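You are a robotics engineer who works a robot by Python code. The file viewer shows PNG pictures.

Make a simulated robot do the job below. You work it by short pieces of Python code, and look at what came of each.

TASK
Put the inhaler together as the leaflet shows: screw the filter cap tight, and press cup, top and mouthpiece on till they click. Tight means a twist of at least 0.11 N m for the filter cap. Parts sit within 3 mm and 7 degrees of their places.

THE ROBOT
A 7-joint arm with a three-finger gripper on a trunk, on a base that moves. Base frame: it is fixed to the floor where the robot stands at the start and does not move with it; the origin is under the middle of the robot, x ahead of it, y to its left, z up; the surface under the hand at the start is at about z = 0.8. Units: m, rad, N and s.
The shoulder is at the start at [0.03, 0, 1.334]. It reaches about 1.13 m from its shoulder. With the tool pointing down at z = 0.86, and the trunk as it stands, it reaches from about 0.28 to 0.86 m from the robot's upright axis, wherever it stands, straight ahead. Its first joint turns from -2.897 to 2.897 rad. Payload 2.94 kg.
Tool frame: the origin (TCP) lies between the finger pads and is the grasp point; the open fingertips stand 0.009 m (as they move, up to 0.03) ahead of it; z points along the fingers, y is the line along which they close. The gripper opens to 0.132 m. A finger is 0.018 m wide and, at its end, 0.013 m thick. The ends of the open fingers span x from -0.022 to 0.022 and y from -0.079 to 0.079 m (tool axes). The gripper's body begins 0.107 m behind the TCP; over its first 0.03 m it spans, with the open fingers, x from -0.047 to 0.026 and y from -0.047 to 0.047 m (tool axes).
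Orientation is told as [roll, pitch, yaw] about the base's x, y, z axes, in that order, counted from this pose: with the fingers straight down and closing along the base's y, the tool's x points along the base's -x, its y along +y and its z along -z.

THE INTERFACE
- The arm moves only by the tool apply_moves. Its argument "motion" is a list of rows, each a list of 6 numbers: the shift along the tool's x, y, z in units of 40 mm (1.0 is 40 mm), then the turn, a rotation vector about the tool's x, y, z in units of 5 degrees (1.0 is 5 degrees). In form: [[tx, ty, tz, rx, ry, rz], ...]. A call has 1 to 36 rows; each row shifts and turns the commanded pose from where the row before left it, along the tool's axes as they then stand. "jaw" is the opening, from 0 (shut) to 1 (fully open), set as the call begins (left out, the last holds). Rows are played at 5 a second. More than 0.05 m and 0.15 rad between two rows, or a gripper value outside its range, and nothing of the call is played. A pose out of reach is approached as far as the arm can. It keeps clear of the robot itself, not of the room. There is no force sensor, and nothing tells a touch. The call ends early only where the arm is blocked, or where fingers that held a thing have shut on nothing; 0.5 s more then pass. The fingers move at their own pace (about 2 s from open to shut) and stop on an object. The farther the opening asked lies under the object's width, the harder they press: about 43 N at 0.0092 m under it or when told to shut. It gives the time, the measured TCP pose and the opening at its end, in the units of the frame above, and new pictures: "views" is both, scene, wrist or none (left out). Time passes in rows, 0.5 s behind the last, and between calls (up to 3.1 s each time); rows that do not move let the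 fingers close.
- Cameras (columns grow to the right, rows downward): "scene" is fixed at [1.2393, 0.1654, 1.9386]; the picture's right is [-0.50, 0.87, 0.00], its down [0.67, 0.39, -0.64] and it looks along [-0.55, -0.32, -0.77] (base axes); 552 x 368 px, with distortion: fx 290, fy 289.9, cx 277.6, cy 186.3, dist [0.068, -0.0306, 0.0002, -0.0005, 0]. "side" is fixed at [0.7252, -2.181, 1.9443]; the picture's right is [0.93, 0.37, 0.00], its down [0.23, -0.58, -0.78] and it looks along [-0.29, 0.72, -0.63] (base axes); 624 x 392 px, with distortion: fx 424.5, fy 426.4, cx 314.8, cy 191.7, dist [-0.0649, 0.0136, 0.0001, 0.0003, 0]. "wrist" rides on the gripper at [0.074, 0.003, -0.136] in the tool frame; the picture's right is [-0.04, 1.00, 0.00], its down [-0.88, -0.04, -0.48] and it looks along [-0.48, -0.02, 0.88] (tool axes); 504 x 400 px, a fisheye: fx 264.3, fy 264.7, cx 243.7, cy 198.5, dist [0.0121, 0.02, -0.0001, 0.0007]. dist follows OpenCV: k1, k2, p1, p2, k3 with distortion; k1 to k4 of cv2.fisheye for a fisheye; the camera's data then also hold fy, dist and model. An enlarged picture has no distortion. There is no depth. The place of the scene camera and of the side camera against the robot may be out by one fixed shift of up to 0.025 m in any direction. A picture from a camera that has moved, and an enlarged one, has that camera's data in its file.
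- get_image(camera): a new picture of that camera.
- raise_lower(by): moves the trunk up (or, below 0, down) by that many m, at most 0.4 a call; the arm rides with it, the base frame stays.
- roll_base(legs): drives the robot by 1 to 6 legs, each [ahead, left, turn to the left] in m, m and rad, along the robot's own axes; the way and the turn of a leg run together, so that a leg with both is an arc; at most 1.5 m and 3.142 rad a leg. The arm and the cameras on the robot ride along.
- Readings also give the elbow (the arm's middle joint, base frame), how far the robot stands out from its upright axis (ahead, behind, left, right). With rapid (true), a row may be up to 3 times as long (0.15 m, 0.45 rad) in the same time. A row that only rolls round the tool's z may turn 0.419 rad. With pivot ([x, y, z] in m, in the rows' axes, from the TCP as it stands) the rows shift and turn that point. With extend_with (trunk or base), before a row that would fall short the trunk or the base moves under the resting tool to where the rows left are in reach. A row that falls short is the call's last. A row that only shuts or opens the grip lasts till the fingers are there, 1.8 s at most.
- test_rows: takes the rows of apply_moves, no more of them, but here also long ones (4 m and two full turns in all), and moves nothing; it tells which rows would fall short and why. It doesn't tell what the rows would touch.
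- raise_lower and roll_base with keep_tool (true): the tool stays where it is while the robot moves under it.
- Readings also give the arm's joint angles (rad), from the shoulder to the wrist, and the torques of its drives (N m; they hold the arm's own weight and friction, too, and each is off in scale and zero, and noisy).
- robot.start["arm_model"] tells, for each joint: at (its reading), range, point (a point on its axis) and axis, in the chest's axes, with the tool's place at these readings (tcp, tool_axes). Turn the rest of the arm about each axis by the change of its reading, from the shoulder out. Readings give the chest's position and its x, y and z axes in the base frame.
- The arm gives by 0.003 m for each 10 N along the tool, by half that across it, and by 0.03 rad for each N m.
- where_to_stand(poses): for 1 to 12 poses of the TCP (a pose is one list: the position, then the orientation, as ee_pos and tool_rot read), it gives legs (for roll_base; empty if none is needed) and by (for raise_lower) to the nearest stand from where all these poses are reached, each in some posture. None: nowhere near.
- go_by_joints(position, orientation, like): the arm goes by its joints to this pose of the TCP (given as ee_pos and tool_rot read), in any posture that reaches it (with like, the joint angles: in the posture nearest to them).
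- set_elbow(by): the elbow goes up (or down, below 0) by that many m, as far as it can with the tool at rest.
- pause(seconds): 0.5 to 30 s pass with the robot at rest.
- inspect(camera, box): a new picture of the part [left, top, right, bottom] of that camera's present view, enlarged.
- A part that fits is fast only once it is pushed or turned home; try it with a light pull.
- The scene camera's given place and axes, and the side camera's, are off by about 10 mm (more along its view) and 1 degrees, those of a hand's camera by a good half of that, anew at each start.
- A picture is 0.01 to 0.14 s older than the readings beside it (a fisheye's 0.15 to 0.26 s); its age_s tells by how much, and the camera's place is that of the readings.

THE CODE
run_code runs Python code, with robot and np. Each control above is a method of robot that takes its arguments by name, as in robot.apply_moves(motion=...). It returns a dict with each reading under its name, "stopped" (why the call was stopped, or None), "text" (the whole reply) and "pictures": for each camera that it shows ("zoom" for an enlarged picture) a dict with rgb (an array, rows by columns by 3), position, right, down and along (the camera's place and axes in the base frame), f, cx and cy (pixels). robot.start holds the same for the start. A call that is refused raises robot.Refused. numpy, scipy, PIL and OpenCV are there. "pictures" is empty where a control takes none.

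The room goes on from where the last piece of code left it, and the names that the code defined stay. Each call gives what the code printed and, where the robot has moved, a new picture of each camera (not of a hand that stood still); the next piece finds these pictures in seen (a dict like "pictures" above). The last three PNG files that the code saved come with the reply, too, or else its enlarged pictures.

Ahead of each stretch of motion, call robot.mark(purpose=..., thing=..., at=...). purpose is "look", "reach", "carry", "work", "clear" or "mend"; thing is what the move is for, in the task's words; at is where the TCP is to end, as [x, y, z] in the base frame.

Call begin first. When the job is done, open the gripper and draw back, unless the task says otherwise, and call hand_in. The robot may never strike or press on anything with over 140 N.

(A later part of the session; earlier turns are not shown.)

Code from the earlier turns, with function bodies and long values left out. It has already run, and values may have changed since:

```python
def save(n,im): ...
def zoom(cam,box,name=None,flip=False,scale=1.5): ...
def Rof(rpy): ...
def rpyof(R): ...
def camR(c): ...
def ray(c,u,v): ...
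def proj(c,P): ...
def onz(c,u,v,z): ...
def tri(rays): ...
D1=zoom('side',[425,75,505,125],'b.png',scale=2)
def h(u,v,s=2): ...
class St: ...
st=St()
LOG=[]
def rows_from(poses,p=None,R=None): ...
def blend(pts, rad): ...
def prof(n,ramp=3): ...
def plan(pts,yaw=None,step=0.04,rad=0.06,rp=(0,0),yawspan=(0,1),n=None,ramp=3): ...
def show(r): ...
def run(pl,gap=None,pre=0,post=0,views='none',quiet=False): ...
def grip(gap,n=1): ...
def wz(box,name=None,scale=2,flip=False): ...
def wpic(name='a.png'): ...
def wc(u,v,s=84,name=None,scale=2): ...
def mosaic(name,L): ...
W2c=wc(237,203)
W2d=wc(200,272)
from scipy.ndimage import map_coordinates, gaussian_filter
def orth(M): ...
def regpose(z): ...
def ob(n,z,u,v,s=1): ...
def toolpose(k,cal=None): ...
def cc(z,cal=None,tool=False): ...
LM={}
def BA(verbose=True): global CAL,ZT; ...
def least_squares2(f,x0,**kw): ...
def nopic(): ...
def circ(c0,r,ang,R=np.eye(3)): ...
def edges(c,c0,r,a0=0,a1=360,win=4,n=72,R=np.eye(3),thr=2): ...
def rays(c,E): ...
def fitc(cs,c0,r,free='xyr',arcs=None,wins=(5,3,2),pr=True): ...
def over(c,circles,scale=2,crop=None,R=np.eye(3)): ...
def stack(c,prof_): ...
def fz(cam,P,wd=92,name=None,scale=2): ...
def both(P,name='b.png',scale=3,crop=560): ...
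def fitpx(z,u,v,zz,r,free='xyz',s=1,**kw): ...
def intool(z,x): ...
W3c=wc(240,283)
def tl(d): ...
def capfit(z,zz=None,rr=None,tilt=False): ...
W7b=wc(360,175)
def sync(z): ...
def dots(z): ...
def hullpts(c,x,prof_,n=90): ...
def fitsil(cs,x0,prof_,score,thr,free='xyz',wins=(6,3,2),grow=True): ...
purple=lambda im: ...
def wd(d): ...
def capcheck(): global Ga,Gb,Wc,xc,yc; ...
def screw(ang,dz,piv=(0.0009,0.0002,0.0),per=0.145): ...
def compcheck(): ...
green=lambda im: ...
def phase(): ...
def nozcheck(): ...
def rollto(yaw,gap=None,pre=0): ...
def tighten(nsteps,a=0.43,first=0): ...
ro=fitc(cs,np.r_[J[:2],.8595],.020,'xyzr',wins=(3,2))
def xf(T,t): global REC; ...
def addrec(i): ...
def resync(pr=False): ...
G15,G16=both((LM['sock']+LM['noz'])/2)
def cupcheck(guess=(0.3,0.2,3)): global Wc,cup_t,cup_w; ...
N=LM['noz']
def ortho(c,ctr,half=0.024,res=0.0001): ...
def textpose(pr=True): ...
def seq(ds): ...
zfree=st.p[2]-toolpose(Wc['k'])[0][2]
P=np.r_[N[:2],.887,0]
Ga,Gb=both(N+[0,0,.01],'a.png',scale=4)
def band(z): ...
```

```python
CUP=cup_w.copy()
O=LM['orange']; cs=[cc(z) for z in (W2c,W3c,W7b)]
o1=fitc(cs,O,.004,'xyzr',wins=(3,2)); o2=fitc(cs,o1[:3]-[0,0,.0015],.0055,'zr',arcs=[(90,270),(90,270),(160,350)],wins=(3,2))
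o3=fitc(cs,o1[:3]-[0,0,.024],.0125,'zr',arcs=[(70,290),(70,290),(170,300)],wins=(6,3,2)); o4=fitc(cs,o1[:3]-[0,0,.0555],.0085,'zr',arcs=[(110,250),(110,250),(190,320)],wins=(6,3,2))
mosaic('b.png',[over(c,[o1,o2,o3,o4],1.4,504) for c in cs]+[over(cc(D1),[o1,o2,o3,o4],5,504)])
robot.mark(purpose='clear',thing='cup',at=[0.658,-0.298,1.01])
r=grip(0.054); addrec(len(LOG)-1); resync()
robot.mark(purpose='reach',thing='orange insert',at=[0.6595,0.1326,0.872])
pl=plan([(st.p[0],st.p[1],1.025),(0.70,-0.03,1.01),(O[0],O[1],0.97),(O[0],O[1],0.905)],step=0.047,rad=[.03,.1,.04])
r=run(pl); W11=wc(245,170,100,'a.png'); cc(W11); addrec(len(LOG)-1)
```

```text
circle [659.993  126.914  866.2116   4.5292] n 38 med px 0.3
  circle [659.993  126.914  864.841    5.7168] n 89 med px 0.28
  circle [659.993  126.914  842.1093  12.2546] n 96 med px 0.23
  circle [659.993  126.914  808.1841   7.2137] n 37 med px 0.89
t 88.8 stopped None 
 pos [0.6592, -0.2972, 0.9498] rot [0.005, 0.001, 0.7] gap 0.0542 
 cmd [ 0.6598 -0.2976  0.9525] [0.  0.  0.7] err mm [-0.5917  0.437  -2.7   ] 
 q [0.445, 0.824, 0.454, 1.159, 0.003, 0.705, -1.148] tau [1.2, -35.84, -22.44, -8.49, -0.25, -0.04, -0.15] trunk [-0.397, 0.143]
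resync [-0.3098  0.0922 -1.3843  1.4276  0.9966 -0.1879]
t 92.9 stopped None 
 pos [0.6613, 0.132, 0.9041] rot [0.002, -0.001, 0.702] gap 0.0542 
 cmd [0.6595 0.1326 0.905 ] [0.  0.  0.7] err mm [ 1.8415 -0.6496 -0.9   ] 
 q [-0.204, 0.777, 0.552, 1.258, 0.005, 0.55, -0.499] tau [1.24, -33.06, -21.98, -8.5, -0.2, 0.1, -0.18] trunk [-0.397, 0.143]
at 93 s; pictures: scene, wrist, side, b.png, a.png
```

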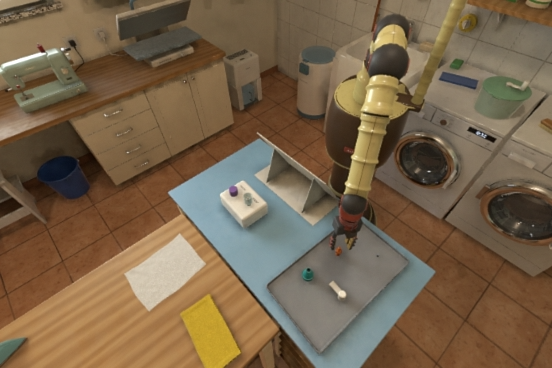

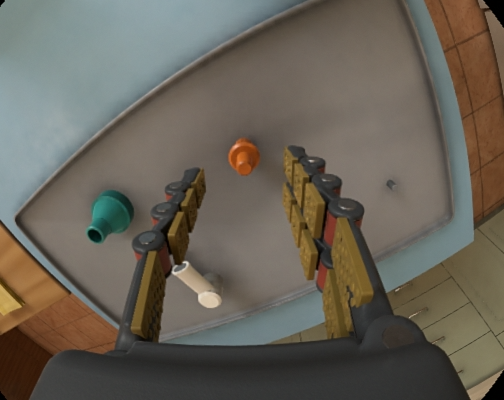

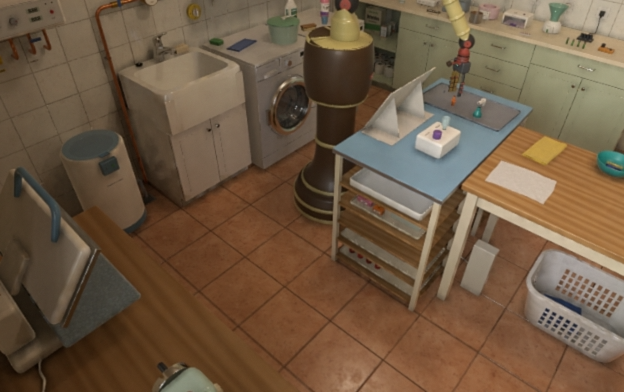

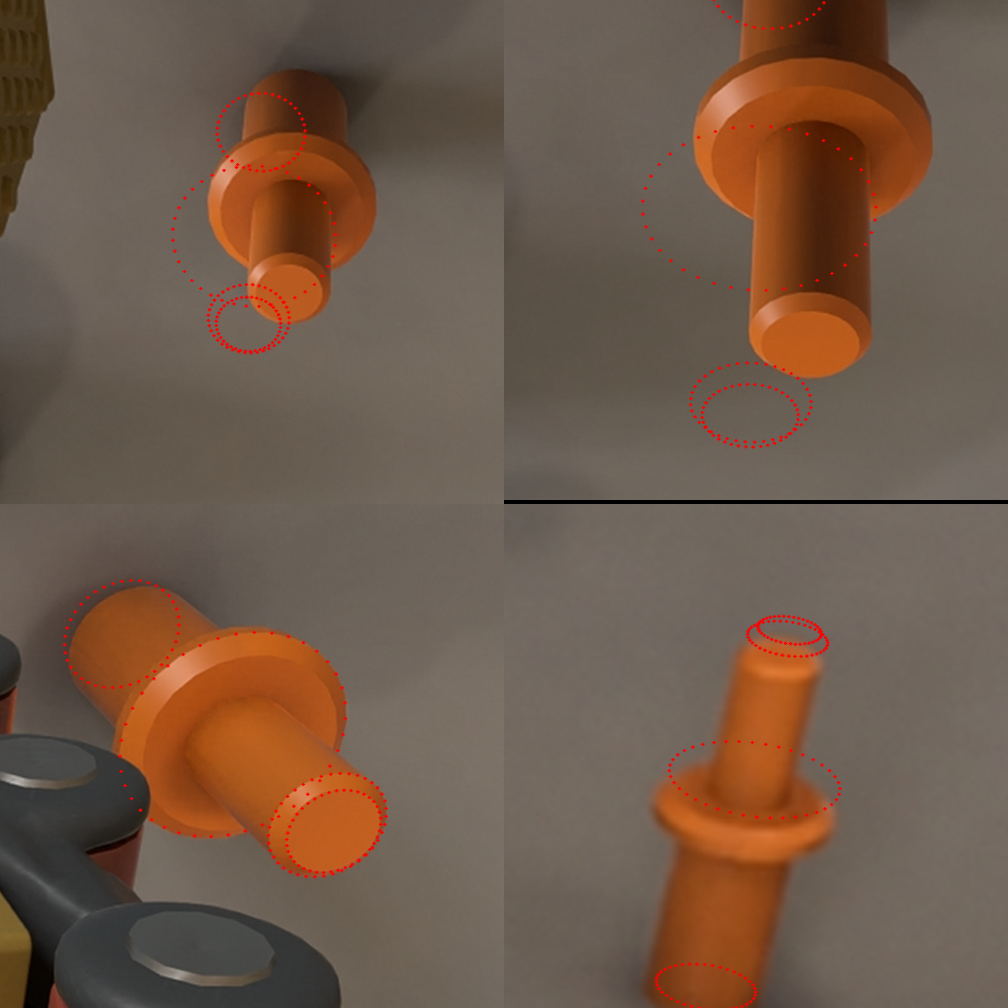

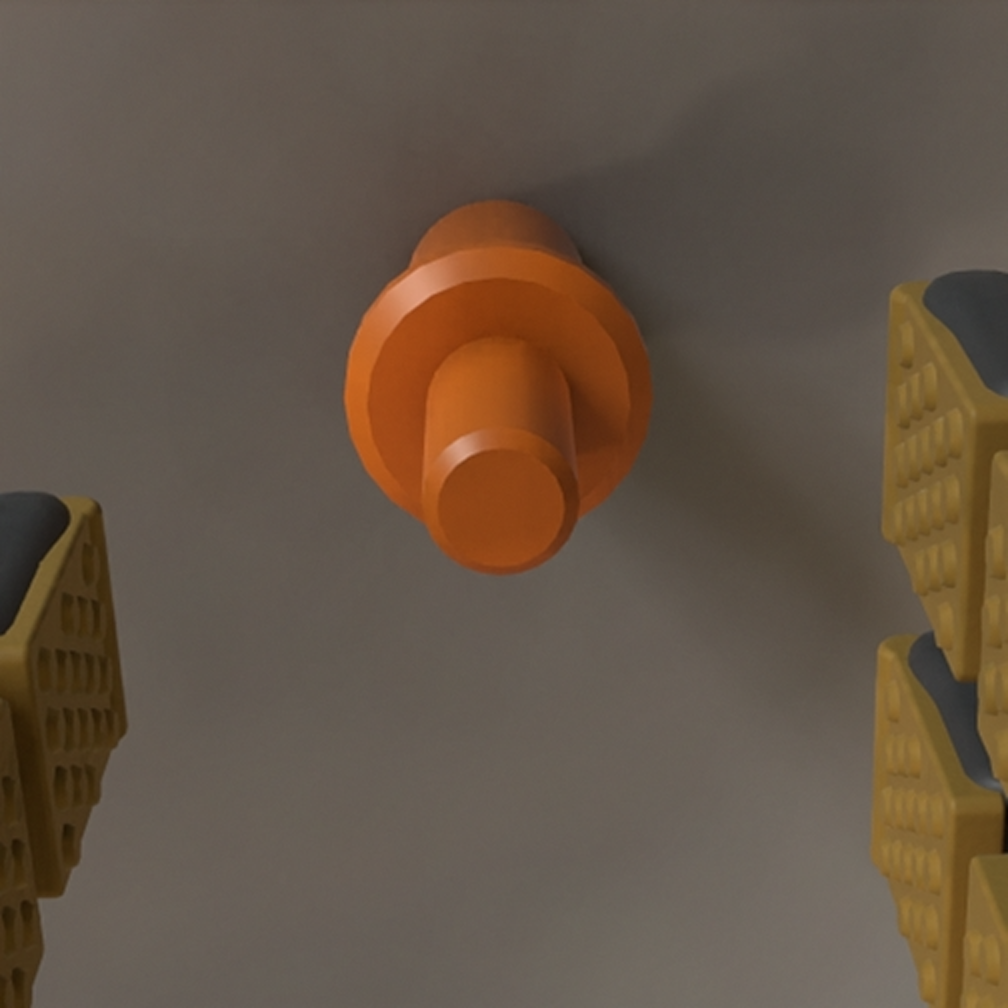

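```python
W11=wc(245,170,100); W11b=wc(108,217); W11c=wc(198,285); c=cc(W11)
o1=fitc(cs,O,.0047,'xyzr',wins=(3,2)); o2=fitc(cs,o1[:3]-[0,0,.0014],.006,'zr',arcs=[(90,270),(90,270),(160,350)],wins=(3,2))
o3=fitc(cs,o1[:3]-[0,0,.025],.0128,'zr',arcs=[(70,290),(70,290),(170,300)],wins=(6,3,2)); o4=fitc(cs,o1[:3]-[0,0,.0555],.0085,'zr',arcs=[(110,250),(110,250),(190,320)],wins=(6,3,2))
o5=fitc(cs,o1[:3]-[0,0,.023],.0108,'zr',arcs=[(70,290),(70,290),(170,300)],wins=(3,2))
a=fitpx(W11,501,509,o1[2],o1[3],'xy',s=2,wins=(3,2)); b=fitc(c,np.r_[a[:2],o3[2]],o3[3],'xyz',arcs=[(80,360)],wins=(3,2)); d=fitc(c,np.r_[a[:2],o4[2]],o4[3],'xy',arcs=[(165,275)],wins=(3,2))
print([intool(W11,k)*1000 for k in (a,b,d)])
mosaic('a.png',[over(k,[o1,o2,o3,o4,o5],1.3,504) for k in cs[1:]]+[over(cc(D1),[o1,o2,o3,o4],5,504),over(c,[a,b,d],2,504)])
G17,G18=both(N+[0,0,.03],scale=4)
```

```text
circle [659.6563 132.4903 858.9167   4.814 ] n 187 med px 0.31
  circle [659.6563 132.4903 857.6759   6.0232] n 209 med px 0.23
  circle [659.6563 132.4903 833.9018  12.9492] n 203 med px 0.25
  circle [659.6563 132.4903 803.0156   8.4392] n 215 med px 0.26
  circle [659.6563 132.4903 835.9017  10.9292] n 198 med px 0.25
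  circle [659.5336 131.8129 858.9167   4.814 ] n 56 med px 0.25
  circle [659.6278 131.8865 833.7006  12.9492] n 71 med px 0.23
  circle [659.6283 131.8868 803.0156   8.4392] n 72 med px 0.01
[array([ 1.1391,  0.4245, 44.7227]), array([ 1.029 ,  0.3848, 69.9388]), array([  1.0398,   0.3417, 100.6238])]
at 93 s; pictures: a.png, b.png
```

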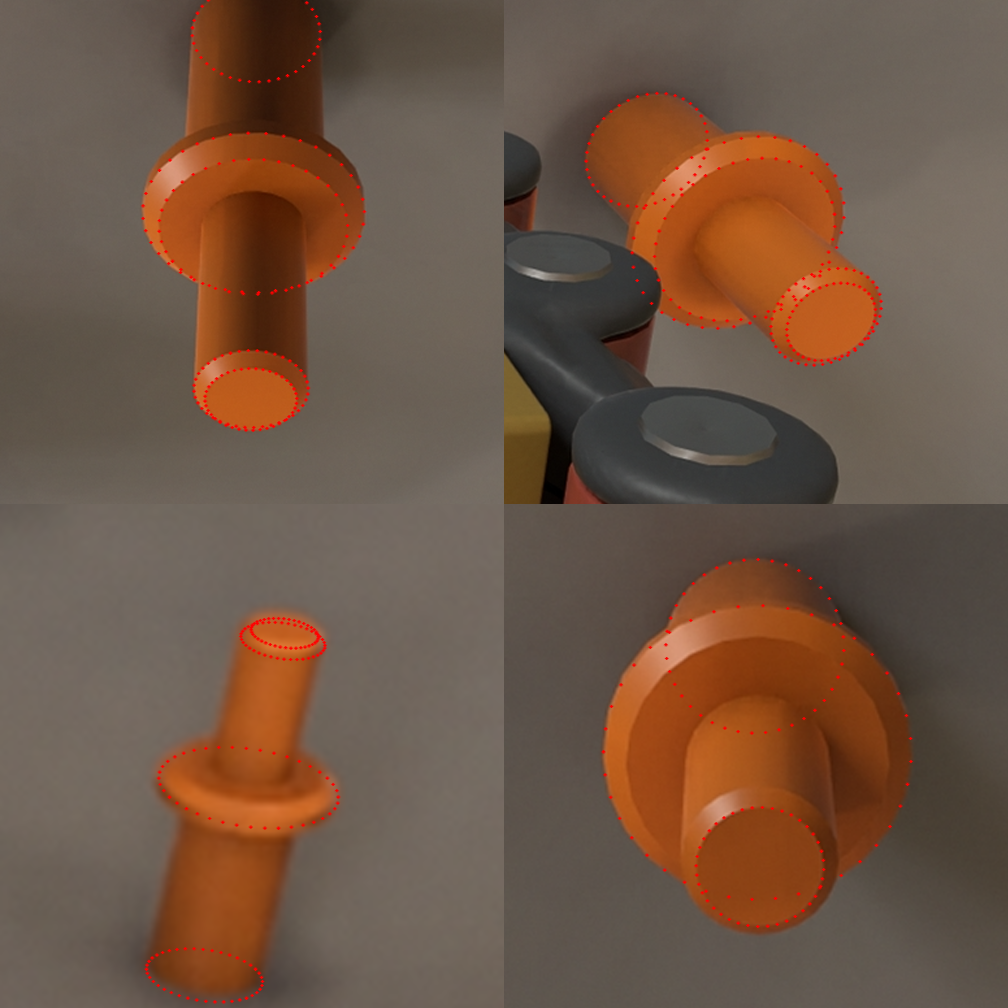

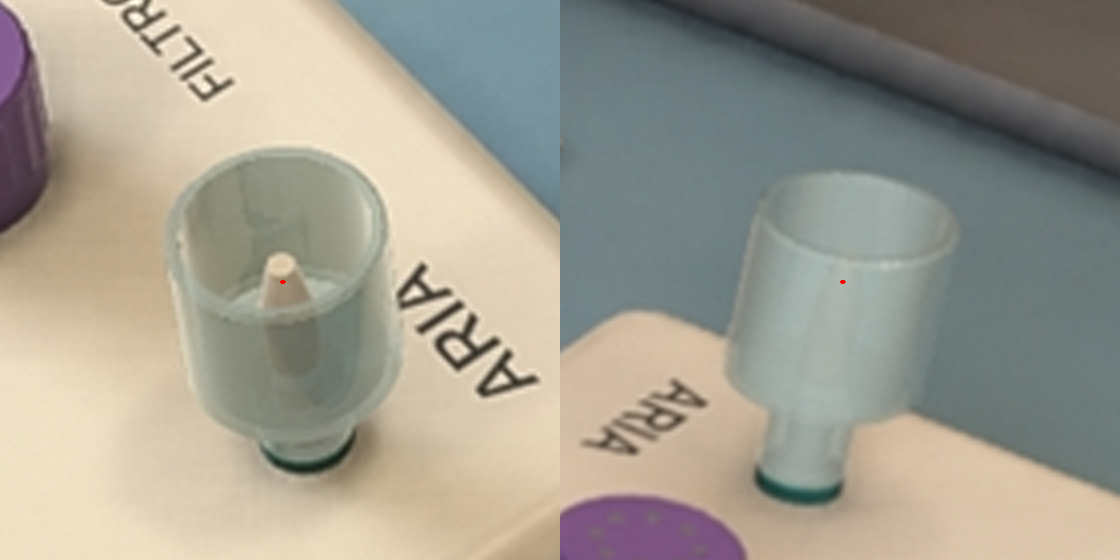

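```python
def tseq(d,n,ramp=2): return ([(tl(np.array(d,float)*u),st.R.copy()) for u in prof(n,ramp)],st.yaw)
r=run(tseq([1.1,0.15,32.3],3),gap=0.024)
r=grip(0.006)
def orcheck(guess,name='a.png'):
    global Wc,or_t,or_w
    Wc=wc(245,175,100); c=cc(Wc); p,R=toolpose(Wc['k'])
    best=None
    for dx in (-1.5,-.75,0,.75,1.5):
        try:
            a=fitc(c,p+R@((np.array(guess)+[dx,0,0])/1e3),o1[3],'xy',wins=(4,3,2),pr=False); n=len(edges(c,a[:3],a[3],win=1))
            if best is None or n>best[0]: best=(n,a)
        except Exception as e: pass
    a=fitc(c,best[1][:3],o1[3],'xyz',wins=(2,1.5))
    b=fitc(c,a[:3]-[0,0,.025],o3[3],'xy',arcs=[(185,255)],wins=(8,3,2)); d=fitc(c,b[:3]-[0,0,.031],o4[3],'xy',arcs=[(175,265)],wins=(8,3,2))
    or_t=[intool(Wc,k)*1000 for k in (a,b,d)]; or_w=[a,b,d]; print(or_t); save(name,over(c,[a,b,d],2))
orcheck((0,0.8,12.5)); _=both(O-[0,0,.02],scale=4)
```

```text
t 94.0 stopped None 
 pos [0.6587, 0.1317, 0.8718] rot [0.002, 0.001, 0.702] gap 0.0242 
 cmd [0.6585 0.1321 0.8727] [0.  0.  0.7] err mm [ 0.1794 -0.3557 -0.9   ] 
 q [-0.204, 0.834, 0.559, 1.223, 0.003, 0.52, -0.499] tau [0.43, -34.63, -20.96, -7.11, -0.12, -0.06, -0.08] trunk [-0.397, 0.143]
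t 94.9 stopped None 
 pos [0.659, 0.1321, 0.8722] rot [0.002, 0.001, 0.702] gap 0.0105 
 cmd [0.6585 0.1321 0.8727] [0.  0.  0.7] err mm [ 0.4794  0.0443 -0.5   ] 
 q [-0.204, 0.855, 0.513, 1.257, 0.002, 0.513, -0.499] tau [0.09, -33.61, -21.2, -8.17, -0.08, 0.0, -0.13] trunk [-0.397, 0.143]
  circle [659.1689 133.0028 857.0415   4.814 ] n 66 med px 0.13
  circle [658.0237 133.394  832.0415  12.9492] n 48 med px 0.36
  circle [658.871  132.9911 801.0415   8.4392] n 65 med px 0.11
[array([-0.3753,  0.6726, 15.0101]), array([ 0.2025,  1.6598, 40.0132]), array([-0.2414,  0.7432, 71.0107])]
at 95 s; pictures: scene, wrist, side, a.png, b.png
```

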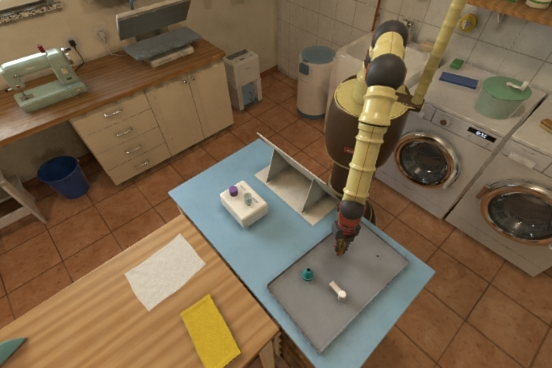

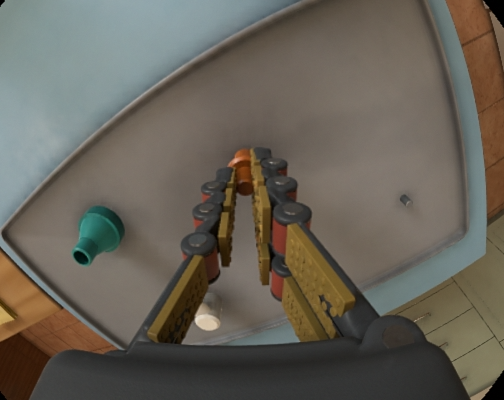

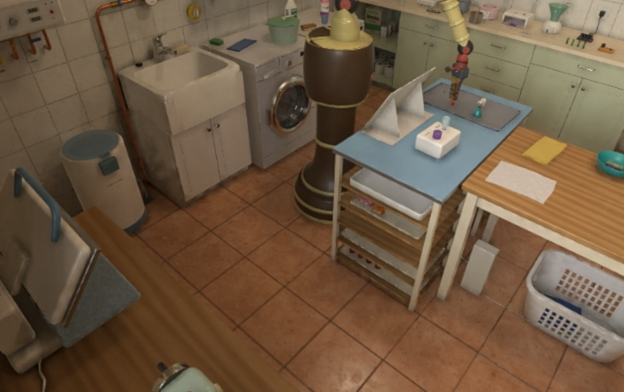

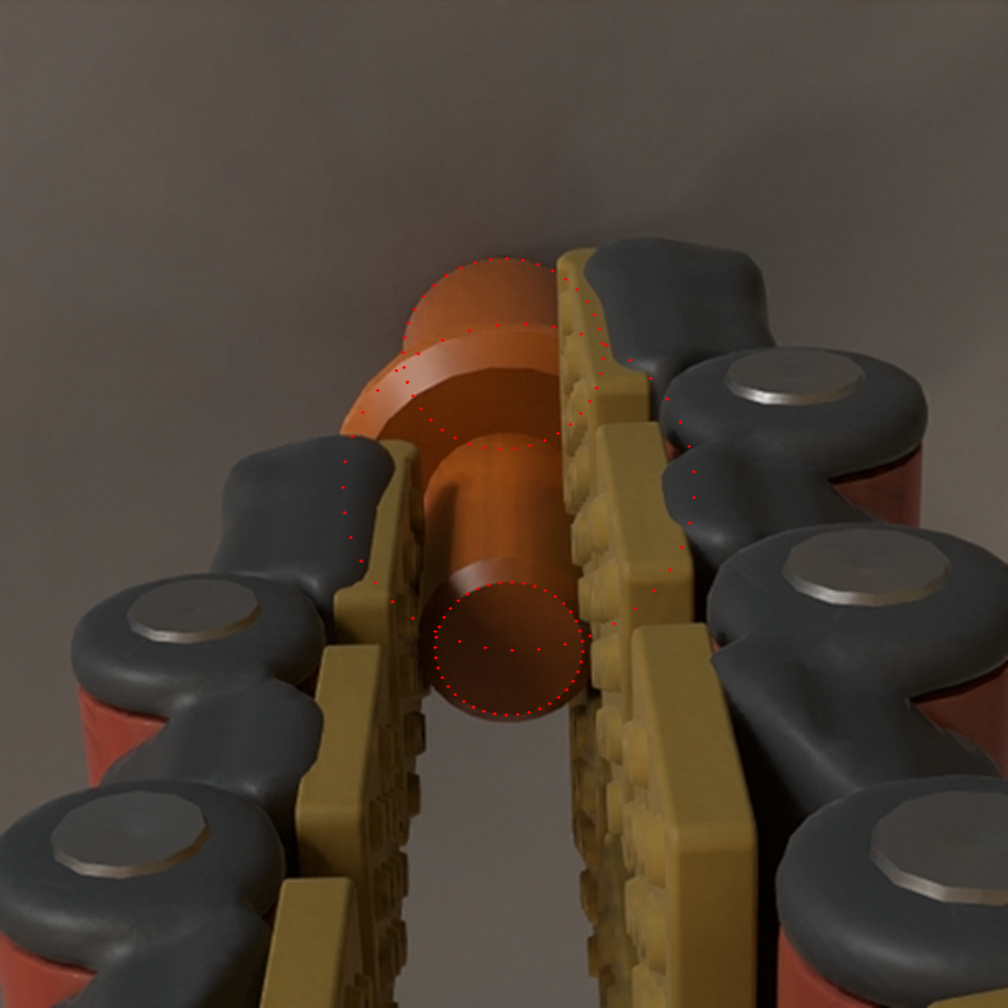

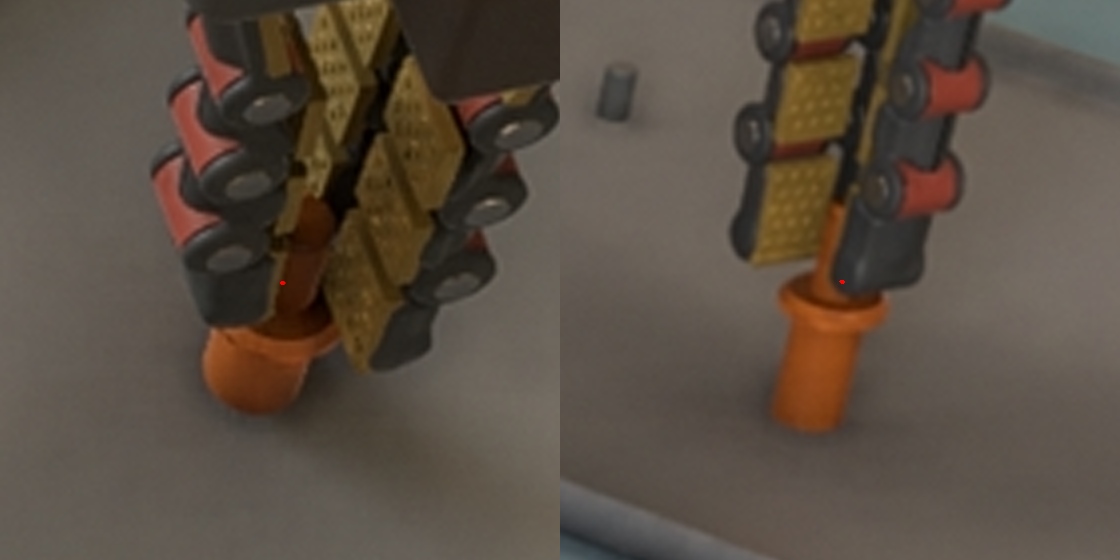

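```python
addrec(len(LOG)-2);addrec(len(LOG)-1);resync()
T=CUP[:3]-Rof([0,0,.7])@np.array([.0002,.0007,0])
robot.mark(purpose='carry',thing='orange insert',at=[0.66,-0.297,0.98])
pl=plan([(st.p[0],st.p[1],0.97),(0.69,-0.05,1.05),(T[0],T[1],1.055),(T[0],T[1],1.013)],step=0.047,rad=[.045,.1,.022])
r=run(pl); W12=wc(245,160,100,'a.png'); cc(W12); addrec(len(LOG)-1); Ga,Gb=both(N+[0,0,.045],scale=4)
```

```text
resync [ 0.2471 -0.0701 -0.3848 -0.0106  0.7435  0.1733]
t 99.0 stopped None 
 pos [0.6597, -0.2978, 1.0133] rot [0.002, -0.001, 0.702] gap 0.0101 
 cmd [ 0.6598 -0.2973  1.013 ] [0.  0.  0.7] err mm [-0.1382 -0.5251  0.3   ] 
 q [0.443, 0.737, 0.414, 1.218, 0.002, 0.768, -1.145] tau [0.41, -34.98, -23.09, -9.84, -0.2, -0.17, -0.16] trunk [-0.397, 0.143]
at 99 s; pictures: scene, wrist, side, a.png, b.png
```

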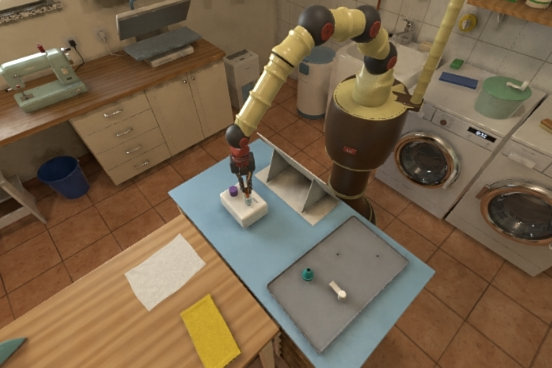

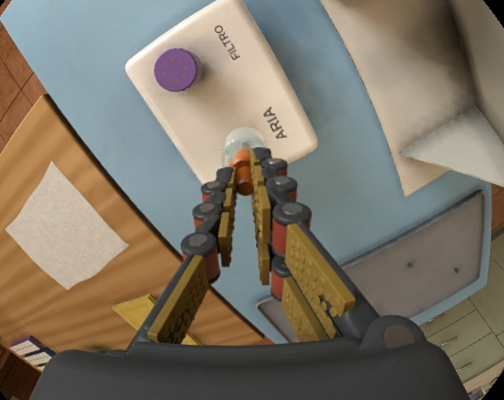

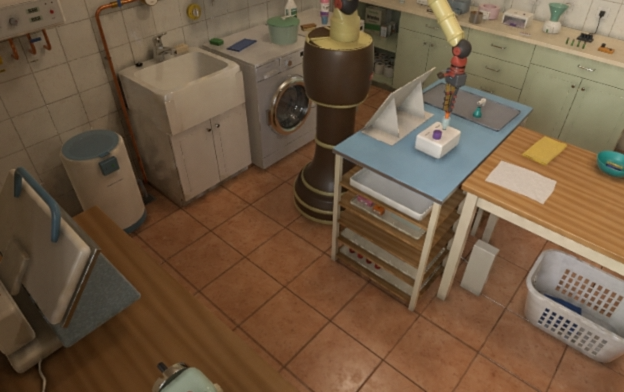

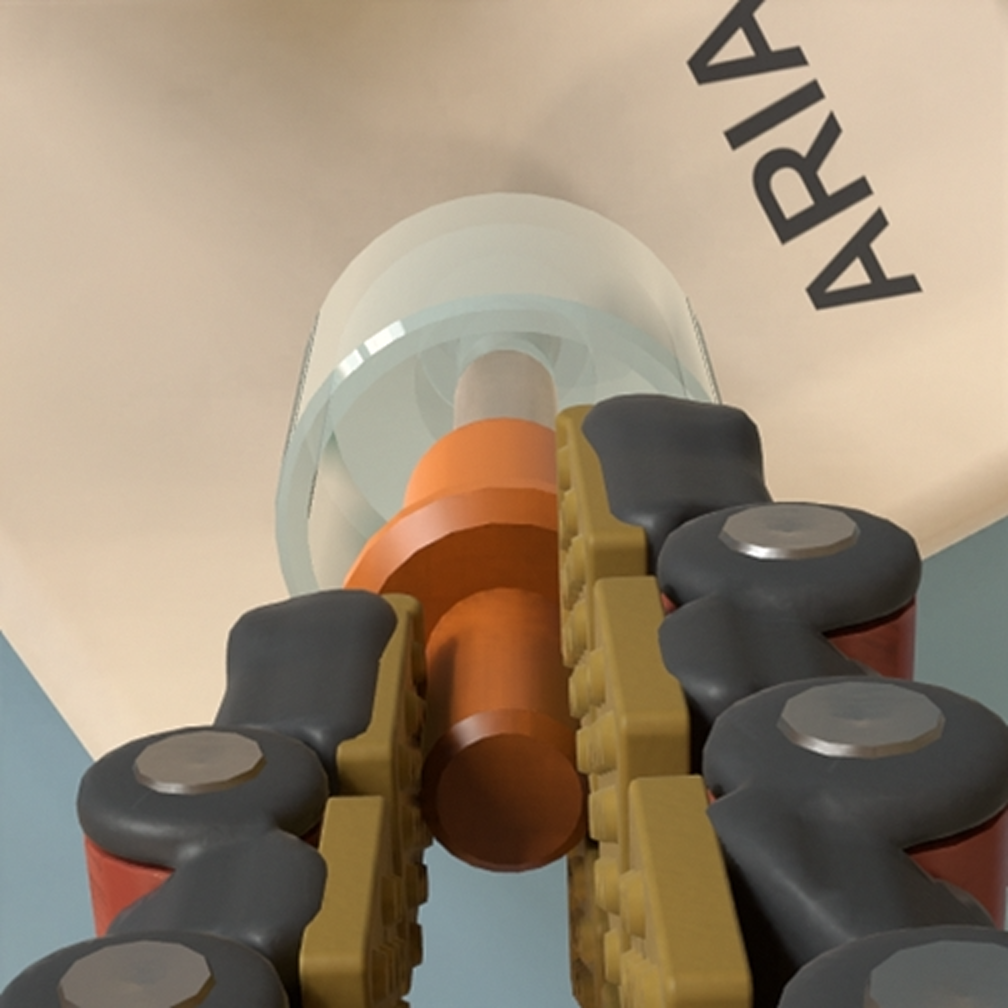

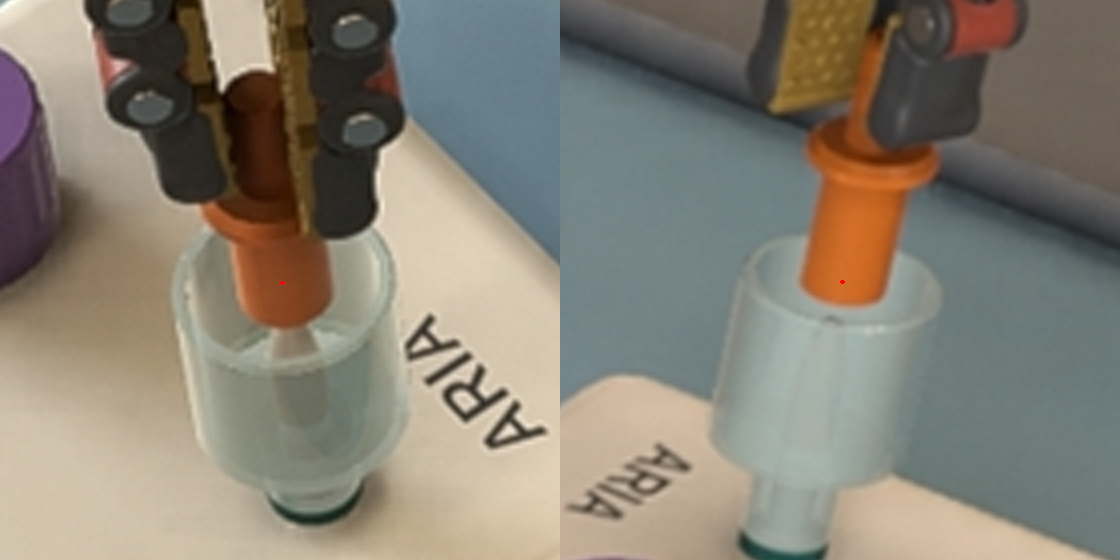

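```python
zs=textpose(); Wc=wc(245,160,100); c=cc(Wc); p,R=toolpose(Wc['k'])
a=fitc(c,p+R@np.array([.0004,.0007,.0133]),o1[3],'xy',wins=(4,3,2)); d=fitc(c,p+R@np.array([.0004,.0007,.0693]),o4[3],'xy',arcs=[(185,265)],wins=(5,3,2))
rm=fitc(c,CUP[:3],ro[3],'xy',arcs=[(190,290)],wins=(5,3,2))
print([intool(Wc,k)*1000 for k in (a,d,rm,CUP)], rpyof(R))
Ga,Gb=both(N+[0,0,.045],'a.png',scale=4); cs=[cc(Ga),cc(Gb)]
e=fitc(cs,d[:3]+[0,0,.031],o3[3],'xyz',arcs=[(-40,130),(180,300)],wins=(3,2))
rf=fitc([cc(G17),cc(G18)],CUP[:3],ro[3],'xyz',wins=(3,2))
mosaic('a.png',[over(c,[a,d,rm],1)]+[over(k,[e,rf,np.r_[e[:2],e[2]-.031,o4[3]]],5,504) for k in cs])
```

```text
text [ 2.1582 10.144 ] 0.972 1.0
  text [3.3021 9.1414] 0.99 1.0
  posefix [-0.9027 -1.5212 -0.3148 -1.296   0.6837 -2.5218]
  circle [ 658.4918 -298.3481  999.8946    4.814 ] n 45 med px 0.3
  circle [ 658.7722 -298.0513  943.8946    8.4392] n 71 med px 0.01
  circle [ 659.367  -296.8762  943.702    19.99  ] n 70 med px 0.2
[array([ 0.4571,  0.7477, 13.3001]), array([ 0.0109,  0.7466, 69.2998]), array([-1.2011,  1.2623, 69.492 ]), array([-1.1047,  1.3538, 69.4921])] [0.0008 0.0007 0.6998]
  circle [ 659.7755 -299.556   975.9826   12.9492] n 69 med px 0.52
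  circle [ 659.6393 -296.5608  944.1372   19.99  ] n 118 med px 0.3
at 99 s; pictures: a.png
```

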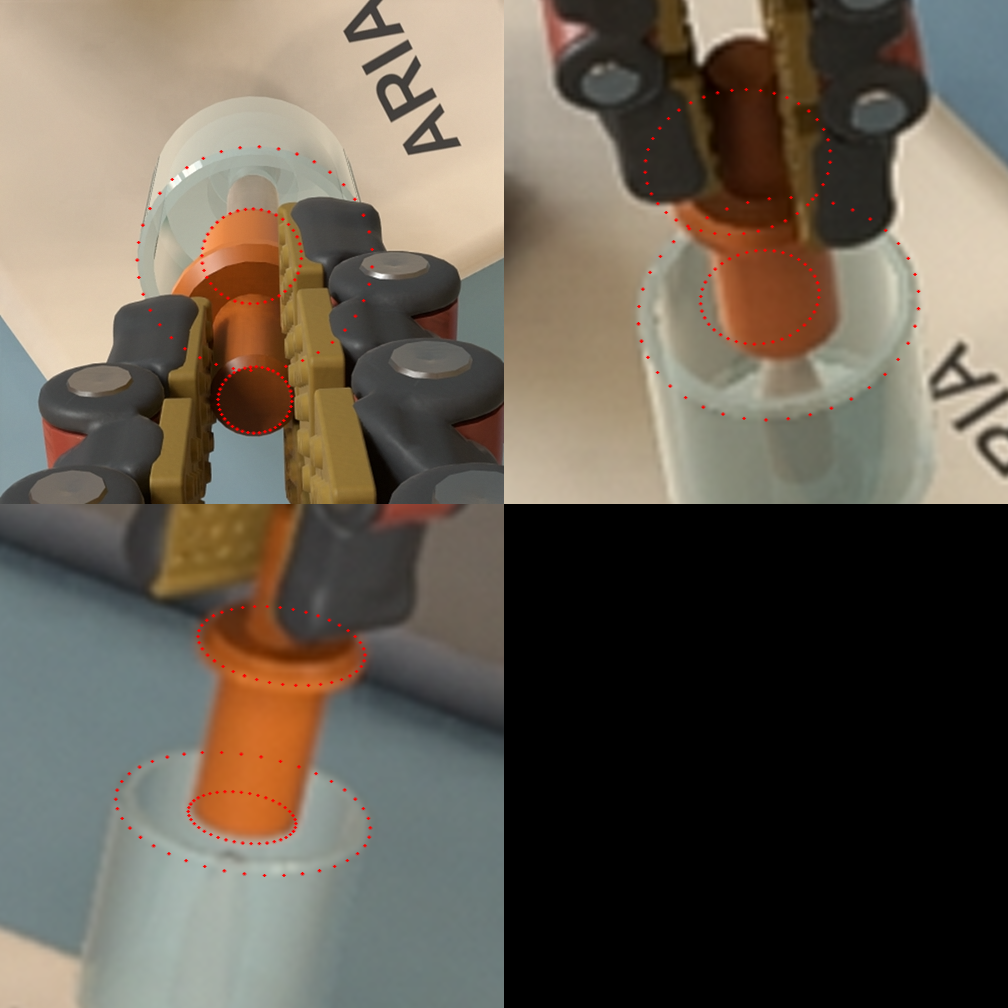

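```python
zfree=st.p[2]-toolpose(Wc['k'])[0][2]
def tlist(ds): return ([(tl(d),st.R.copy()) for d in ds],st.yaw)
r=run(tlist([(-.9,.5,z) for z in (3,8,14,21,28,33,36)]),post=1)
zs=textpose(); Wc=wc(245,170,100); c=cc(Wc); p,R=toolpose(Wc['k'])
a=fitc(c,p+R@np.array([.0004,.0007,.0133]),o1[3],'xy',wins=(4,3,2)); print(intool(Wc,a)*1000,'give',(p[2]-st.p[2]+zfree)*1000,'bottom',(p[2]-.0693)*1000)
save('a.png',over(c,[a],1.4)); Ga,Gb=both(N+[0,0,.035],scale=4)
```

```text
t 100.7 stopped None 
 pos [0.6602, -0.2962, 0.9776] rot [0.0, 0.001, 0.702] gap 0.0101 
 cmd [ 0.6602 -0.2963  0.977 ] [0.  0.  0.7] err mm [-0.0044  0.1126  0.6   ] 
 q [0.442, 0.787, 0.428, 1.194, 0.0, 0.726, -1.141] tau [-1.33, -33.16, -20.96, -8.93, 0.1, 0.11, -0.15] trunk [-0.397, 0.143]
  text [-4.1833  1.883 ] 0.982 1.0
  text [-4.5478 -1.6025] 0.991 1.0
  posefix [-0.4039  0.4169  1.1047  0.1536  0.55   -2.4438]
  circle [ 659.4445 -295.74    965.9317    4.814 ] n 45 med px 0.19
[ 0.0201  0.8475 13.2994] give 2.036980357721263 bottom 909.9306802026988
at 101 s; pictures: scene, wrist, side, a.png, b.png
```

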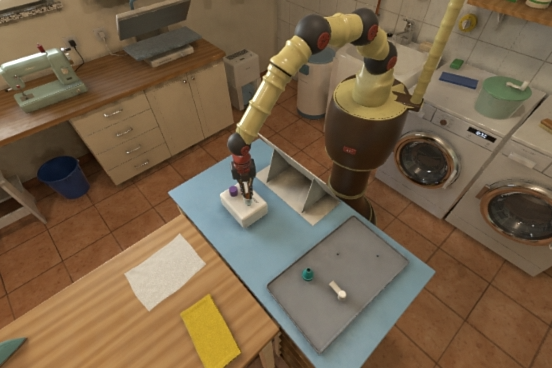

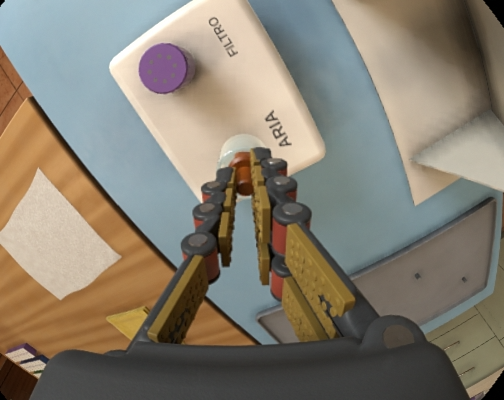

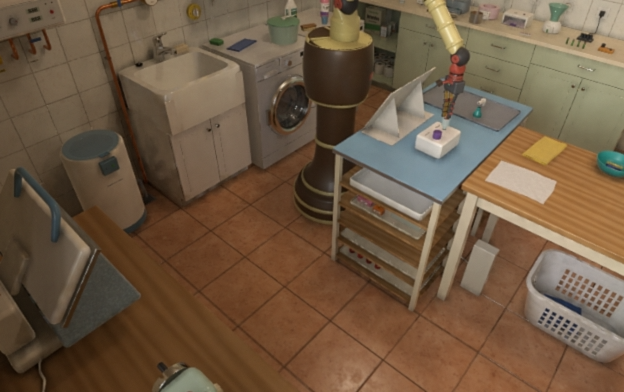

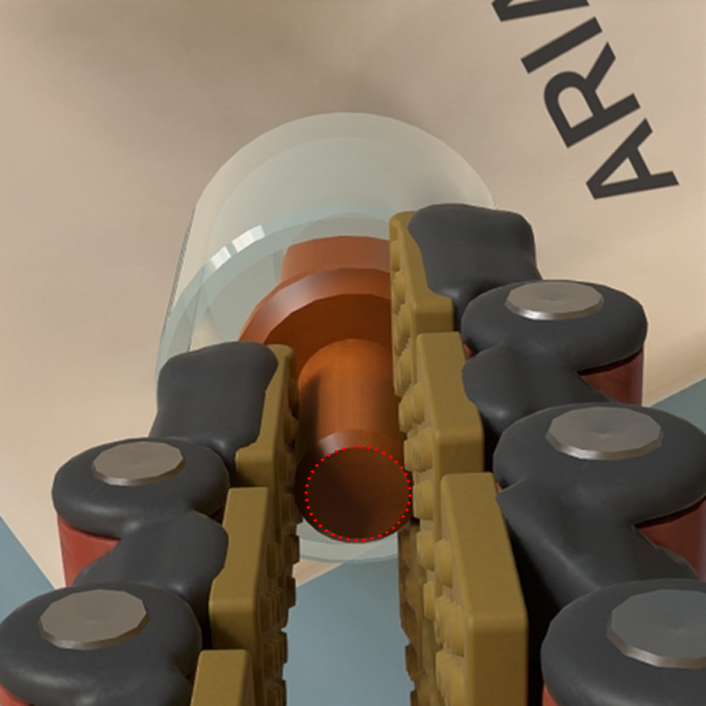

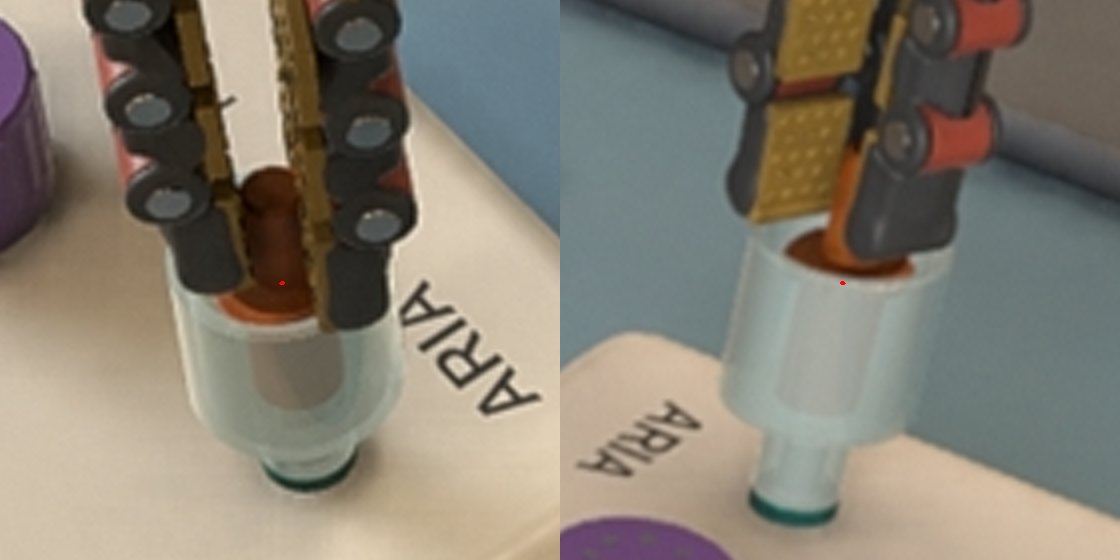

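```python
robot.mark(purpose='clear',thing='orange insert',at=[0.66,-0.296,1.03])
r=grip(0.026); addrec(len(LOG)-1); resync()
TP=LM['top']
robot.mark(purpose='reach',thing='top',at=[0.801,0.060,0.870])
pl=plan([(st.p[0],st.p[1],1.04),(0.75,-0.1,1.02),(TP[0],TP[1],0.965),(TP[0],TP[1],0.90)],step=0.047,rad=[.028,.1,.04])
print(robot.test_rows(motion=rows_from(pl[0]+[(TP+[0,0,.013],Rof([0,0,.7]))]))['text'])
r=run(pl,gap=0.044); W13=wc(245,165,110,'a.png',1.4); cc(W13); addrec(len(LOG)-1); G19,G20=both(N+[0,0,.035],scale=4)
```

```text
t 101.7 stopped None 
 pos [0.6609, -0.2963, 0.9764] rot [0.001, 0.002, 0.7] gap 0.0266 
 cmd [ 0.6602 -0.2963  0.977 ] [0.  0.  0.7] err mm [ 0.6956  0.0126 -0.6   ] 
 q [0.44, 0.789, 0.429, 1.196, -0.002, 0.726, -1.14] tau [-0.71, -34.43, -22.6, -10.0, -0.08, -0.19, -0.05] trunk [-0.397, 0.143]
resync [ 0.2519  0.0236 -0.0496  0.0907  0.4154  0.3479]
every row is in reach
t 105.0 stopped None 
 pos [0.8013, 0.0634, 0.9012] rot [-0.001, 0.002, 0.7] gap 0.0444 
 cmd [0.8009 0.0601 0.9   ] [0.  0.  0.7] err mm [0.3628 3.3402 1.2   ] 
 q [-0.08, 1.126, 0.312, 0.859, -0.002, 0.838, -0.618] tau [0.04, -39.34, -23.87, -9.42, -0.13, -0.03, -0.23] trunk [-0.397, 0.143]
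at 105 s; pictures: scene, wrist, side, a.png, b.png
```

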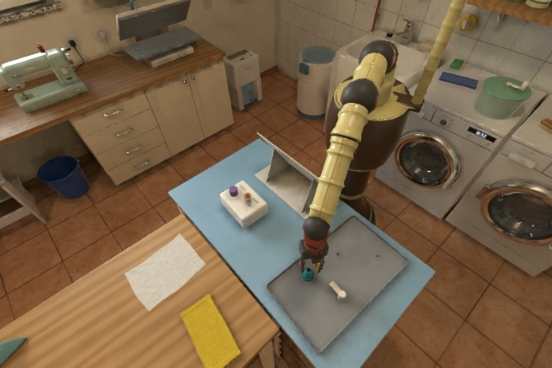

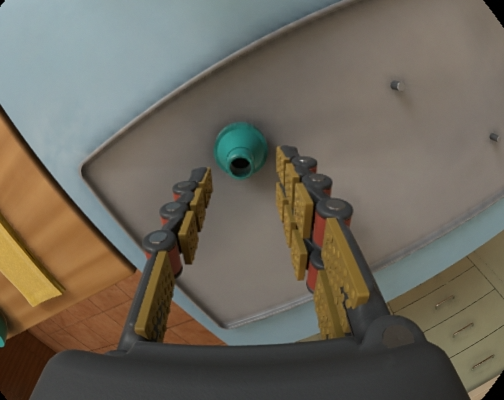

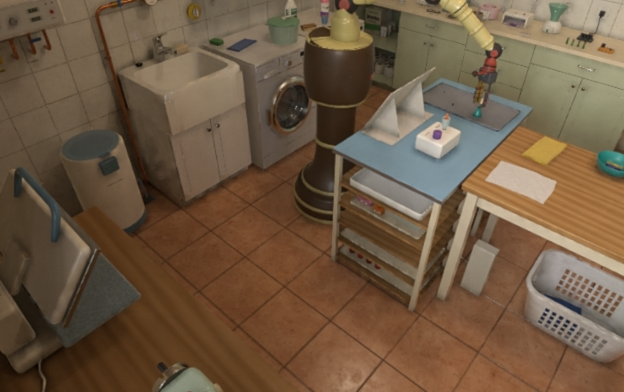

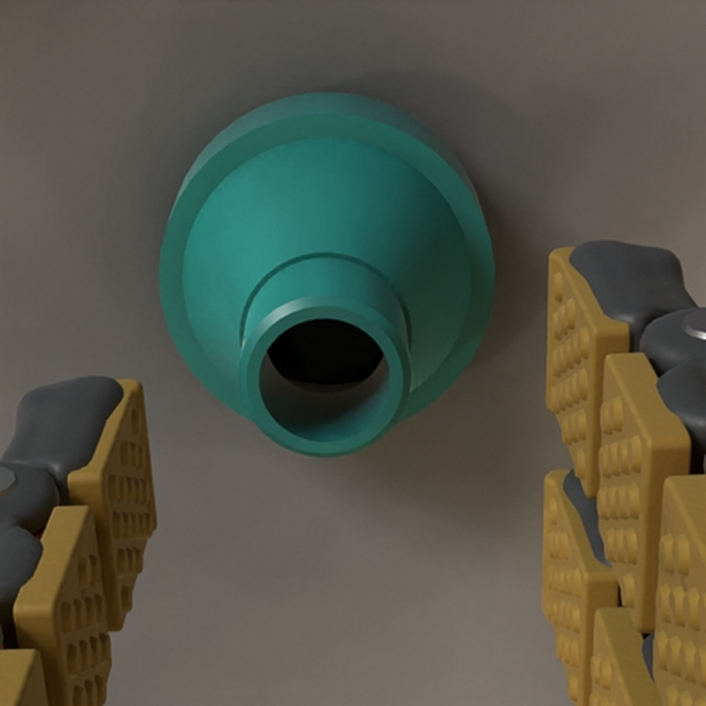

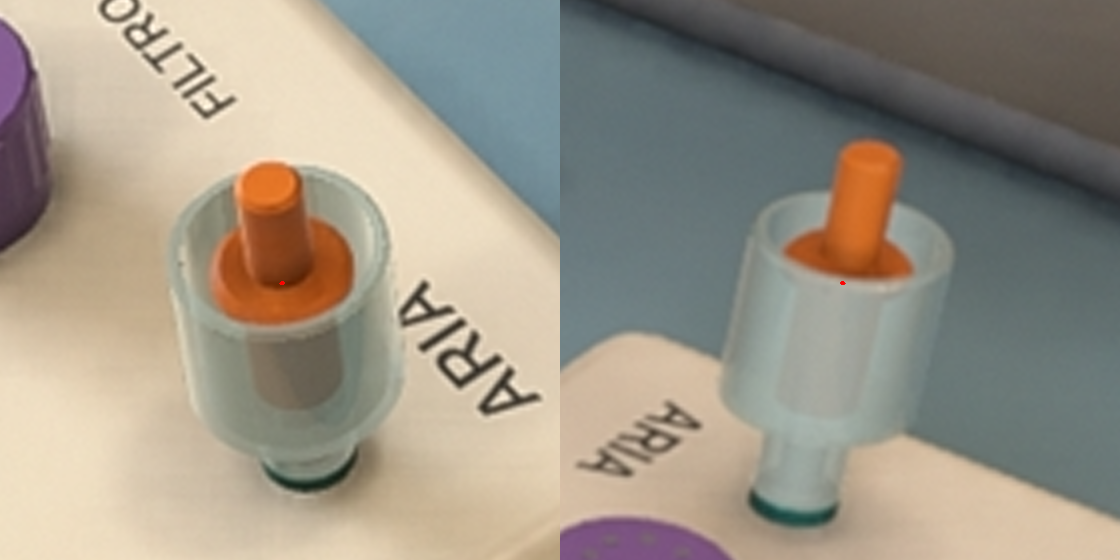

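```python
W13=wc(245,165,110); c=cc(W13)
t1=fitpx(W13,324,381,TP[2],.0076,'xyr',s=1.4,wins=(3,2))
ob('top',W13,*proj(c,t1[:3]))
cb=cc(W11b); tb=fitc(cb,TP,t1[3],'xy',wins=(6,3,2))
t2=fitc(c,t1[:3]-[0,0,.001],.010,'zr',wins=(3,2))
t3=fitc(c,t1[:3]-[0,0,.040],.0236,'zr',arcs=[(90,350)],wins=(6,3,2))
t4=fitc(c,t1[:3]-[0,0,.052],t3[3],'z',arcs=[(165,275)],wins=(6,3,2))
t5=fitc(c,t1[:3]-[0,0,.016],t2[3],'z',arcs=[(165,275)],wins=(3,2))
t6=fitc(c,t3[:3],.0205,'zr',arcs=[(90,350)],wins=(3,2))
L=[t1,t2,t3,t4,t5]; print(intool(W13,t1)*1000)
mosaic('a.png',[over(c,L,1.6,504),over(cb,[k+np.r_[tb[:3]-t1[:3],0] for k in L],1.6,504),over(cc(W2d),L,2,504),over(cc(D1),L,5,504)])
oi=fitc([cc(G19),cc(G20)],np.r_[CUP[:2],.9655],.006,'xyz',arcs=[(130,310),(0,180)],wins=(3,2))
```

```text
circle [801.9461  59.8381 855.645    7.8561] n 66 med px 0.07
  circle [800.7197  59.2586 855.645    7.8561] n 72 med px 0.01
  circle [801.9461  59.8381 854.5864  10.397 ] n 66 med px 0.16
  circle [801.9461  59.8381 818.4021  23.5076] n 71 med px 0.24
  circle [801.9461  59.8381 804.9608  23.5076] n 72 med px 0.01
  circle [801.9461  59.8381 839.9757  10.397 ] n 71 med px 0.02
  circle [801.9461  59.8381 818.4287  20.2255] n 69 med px 0.25
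[ 2.092  -2.6475 45.4472]
  circle [ 659.9335 -295.7537  963.4395    6.    ] n 144 med px 0.35
at 105 s; pictures: a.png
```

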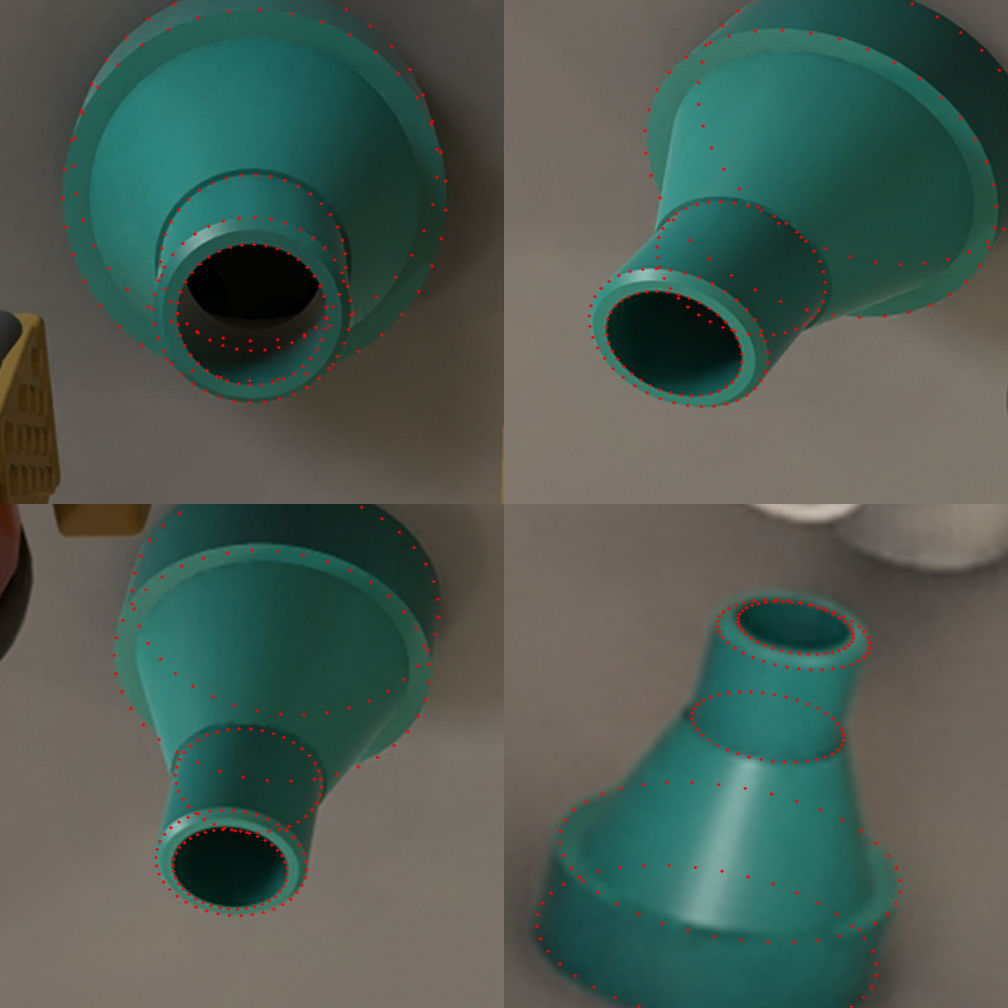

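```python
r=run(tlist([(1.0,-2,9),(1.5,-3.0,23),(1.5,-3.0,32.5)]),gap=0.034)
r=grip(0.011)
K=1.008
def topcheck(guess,name='a.png'):
    global Wc,tp_t,tp_w
    Wc=wc(245,170,110); c=cc(Wc); p,R=toolpose(Wc['k'])
    best=None
    for dx in (0,-.6,.6,-1.2,1.2,-1.8,1.8):
        try:
            a=fitc(c,p+R@((np.array(guess)+[dx,0,0])/1e3),t1[3]*K,'xy',wins=(4,3,2),pr=False); n=len(edges(c,a[:3],a[3],win=1))
            if best is None or n>best[0]: best=(n,a)
        except Exception as e: pass
    a=fitc(c,best[1][:3],t1[3]*K,'xyz',wins=(2,1.5))
    b=fitc(c,a[:3]-[0,0,(t1[2]-t3[2])*K],t3[3]*K,'xy',arcs=[(195,290)],wins=(5,3,2)); d=fitc(c,b[:3]-[0,0,(t3[2]-t4[2])*K],t4[3]*K,'xy',arcs=[(195,275)],wins=(4,3,2))
    tp_t=[intool(Wc,k)*1000 for k in (a,b,d)]; tp_w=[a,b,d]; print(tp_t); save(name,over(c,[a,b,d],1.4))
topcheck((0,0.4,14.7))
```

```text
t 106.8 stopped None 
 pos [0.8011, 0.0566, 0.8677] rot [-0.001, -0.002, 0.7] gap 0.0343 
 cmd [0.8017 0.0568 0.8675] [0.  0.  0.7] err mm [-0.6226 -0.1989  0.2   ] 
 q [-0.072, 1.185, 0.312, 0.822, 0.002, 0.813, -0.628] tau [0.18, -39.46, -23.77, -10.56, -0.18, -0.26, -0.28] trunk [-0.397, 0.143]
t 108.0 stopped None 
 pos [0.8014, 0.0569, 0.8681] rot [-0.001, -0.002, 0.7] gap 0.0216 
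 cmd [0.8017 0.0568 0.8675] [0.  0.  0.7] err mm [-0.3226  0.1011  0.6   ] 
 q [-0.073, 1.187, 0.311, 0.82, 0.0, 0.815, -0.628] tau [0.86, -39.08, -22.47, -9.47, -0.27, 0.05, -0.1] trunk [-0.397, 0.143]
  circle [802.6858  58.0674 855.2406   7.919 ] n 71 med px 0.05
  circle [802.6723  58.2867 817.6998  23.6956] n 70 med px 0.17
  circle [802.6272  58.3084 804.1509  23.6956] n 72 med px 0.22
[array([-1.5392,  0.2303, 12.6701]), array([-1.6037,  0.4411, 50.2109]), array([-1.5591,  0.4991, 63.7597])]
at 108 s; pictures: scene, wrist, side, a.png
```

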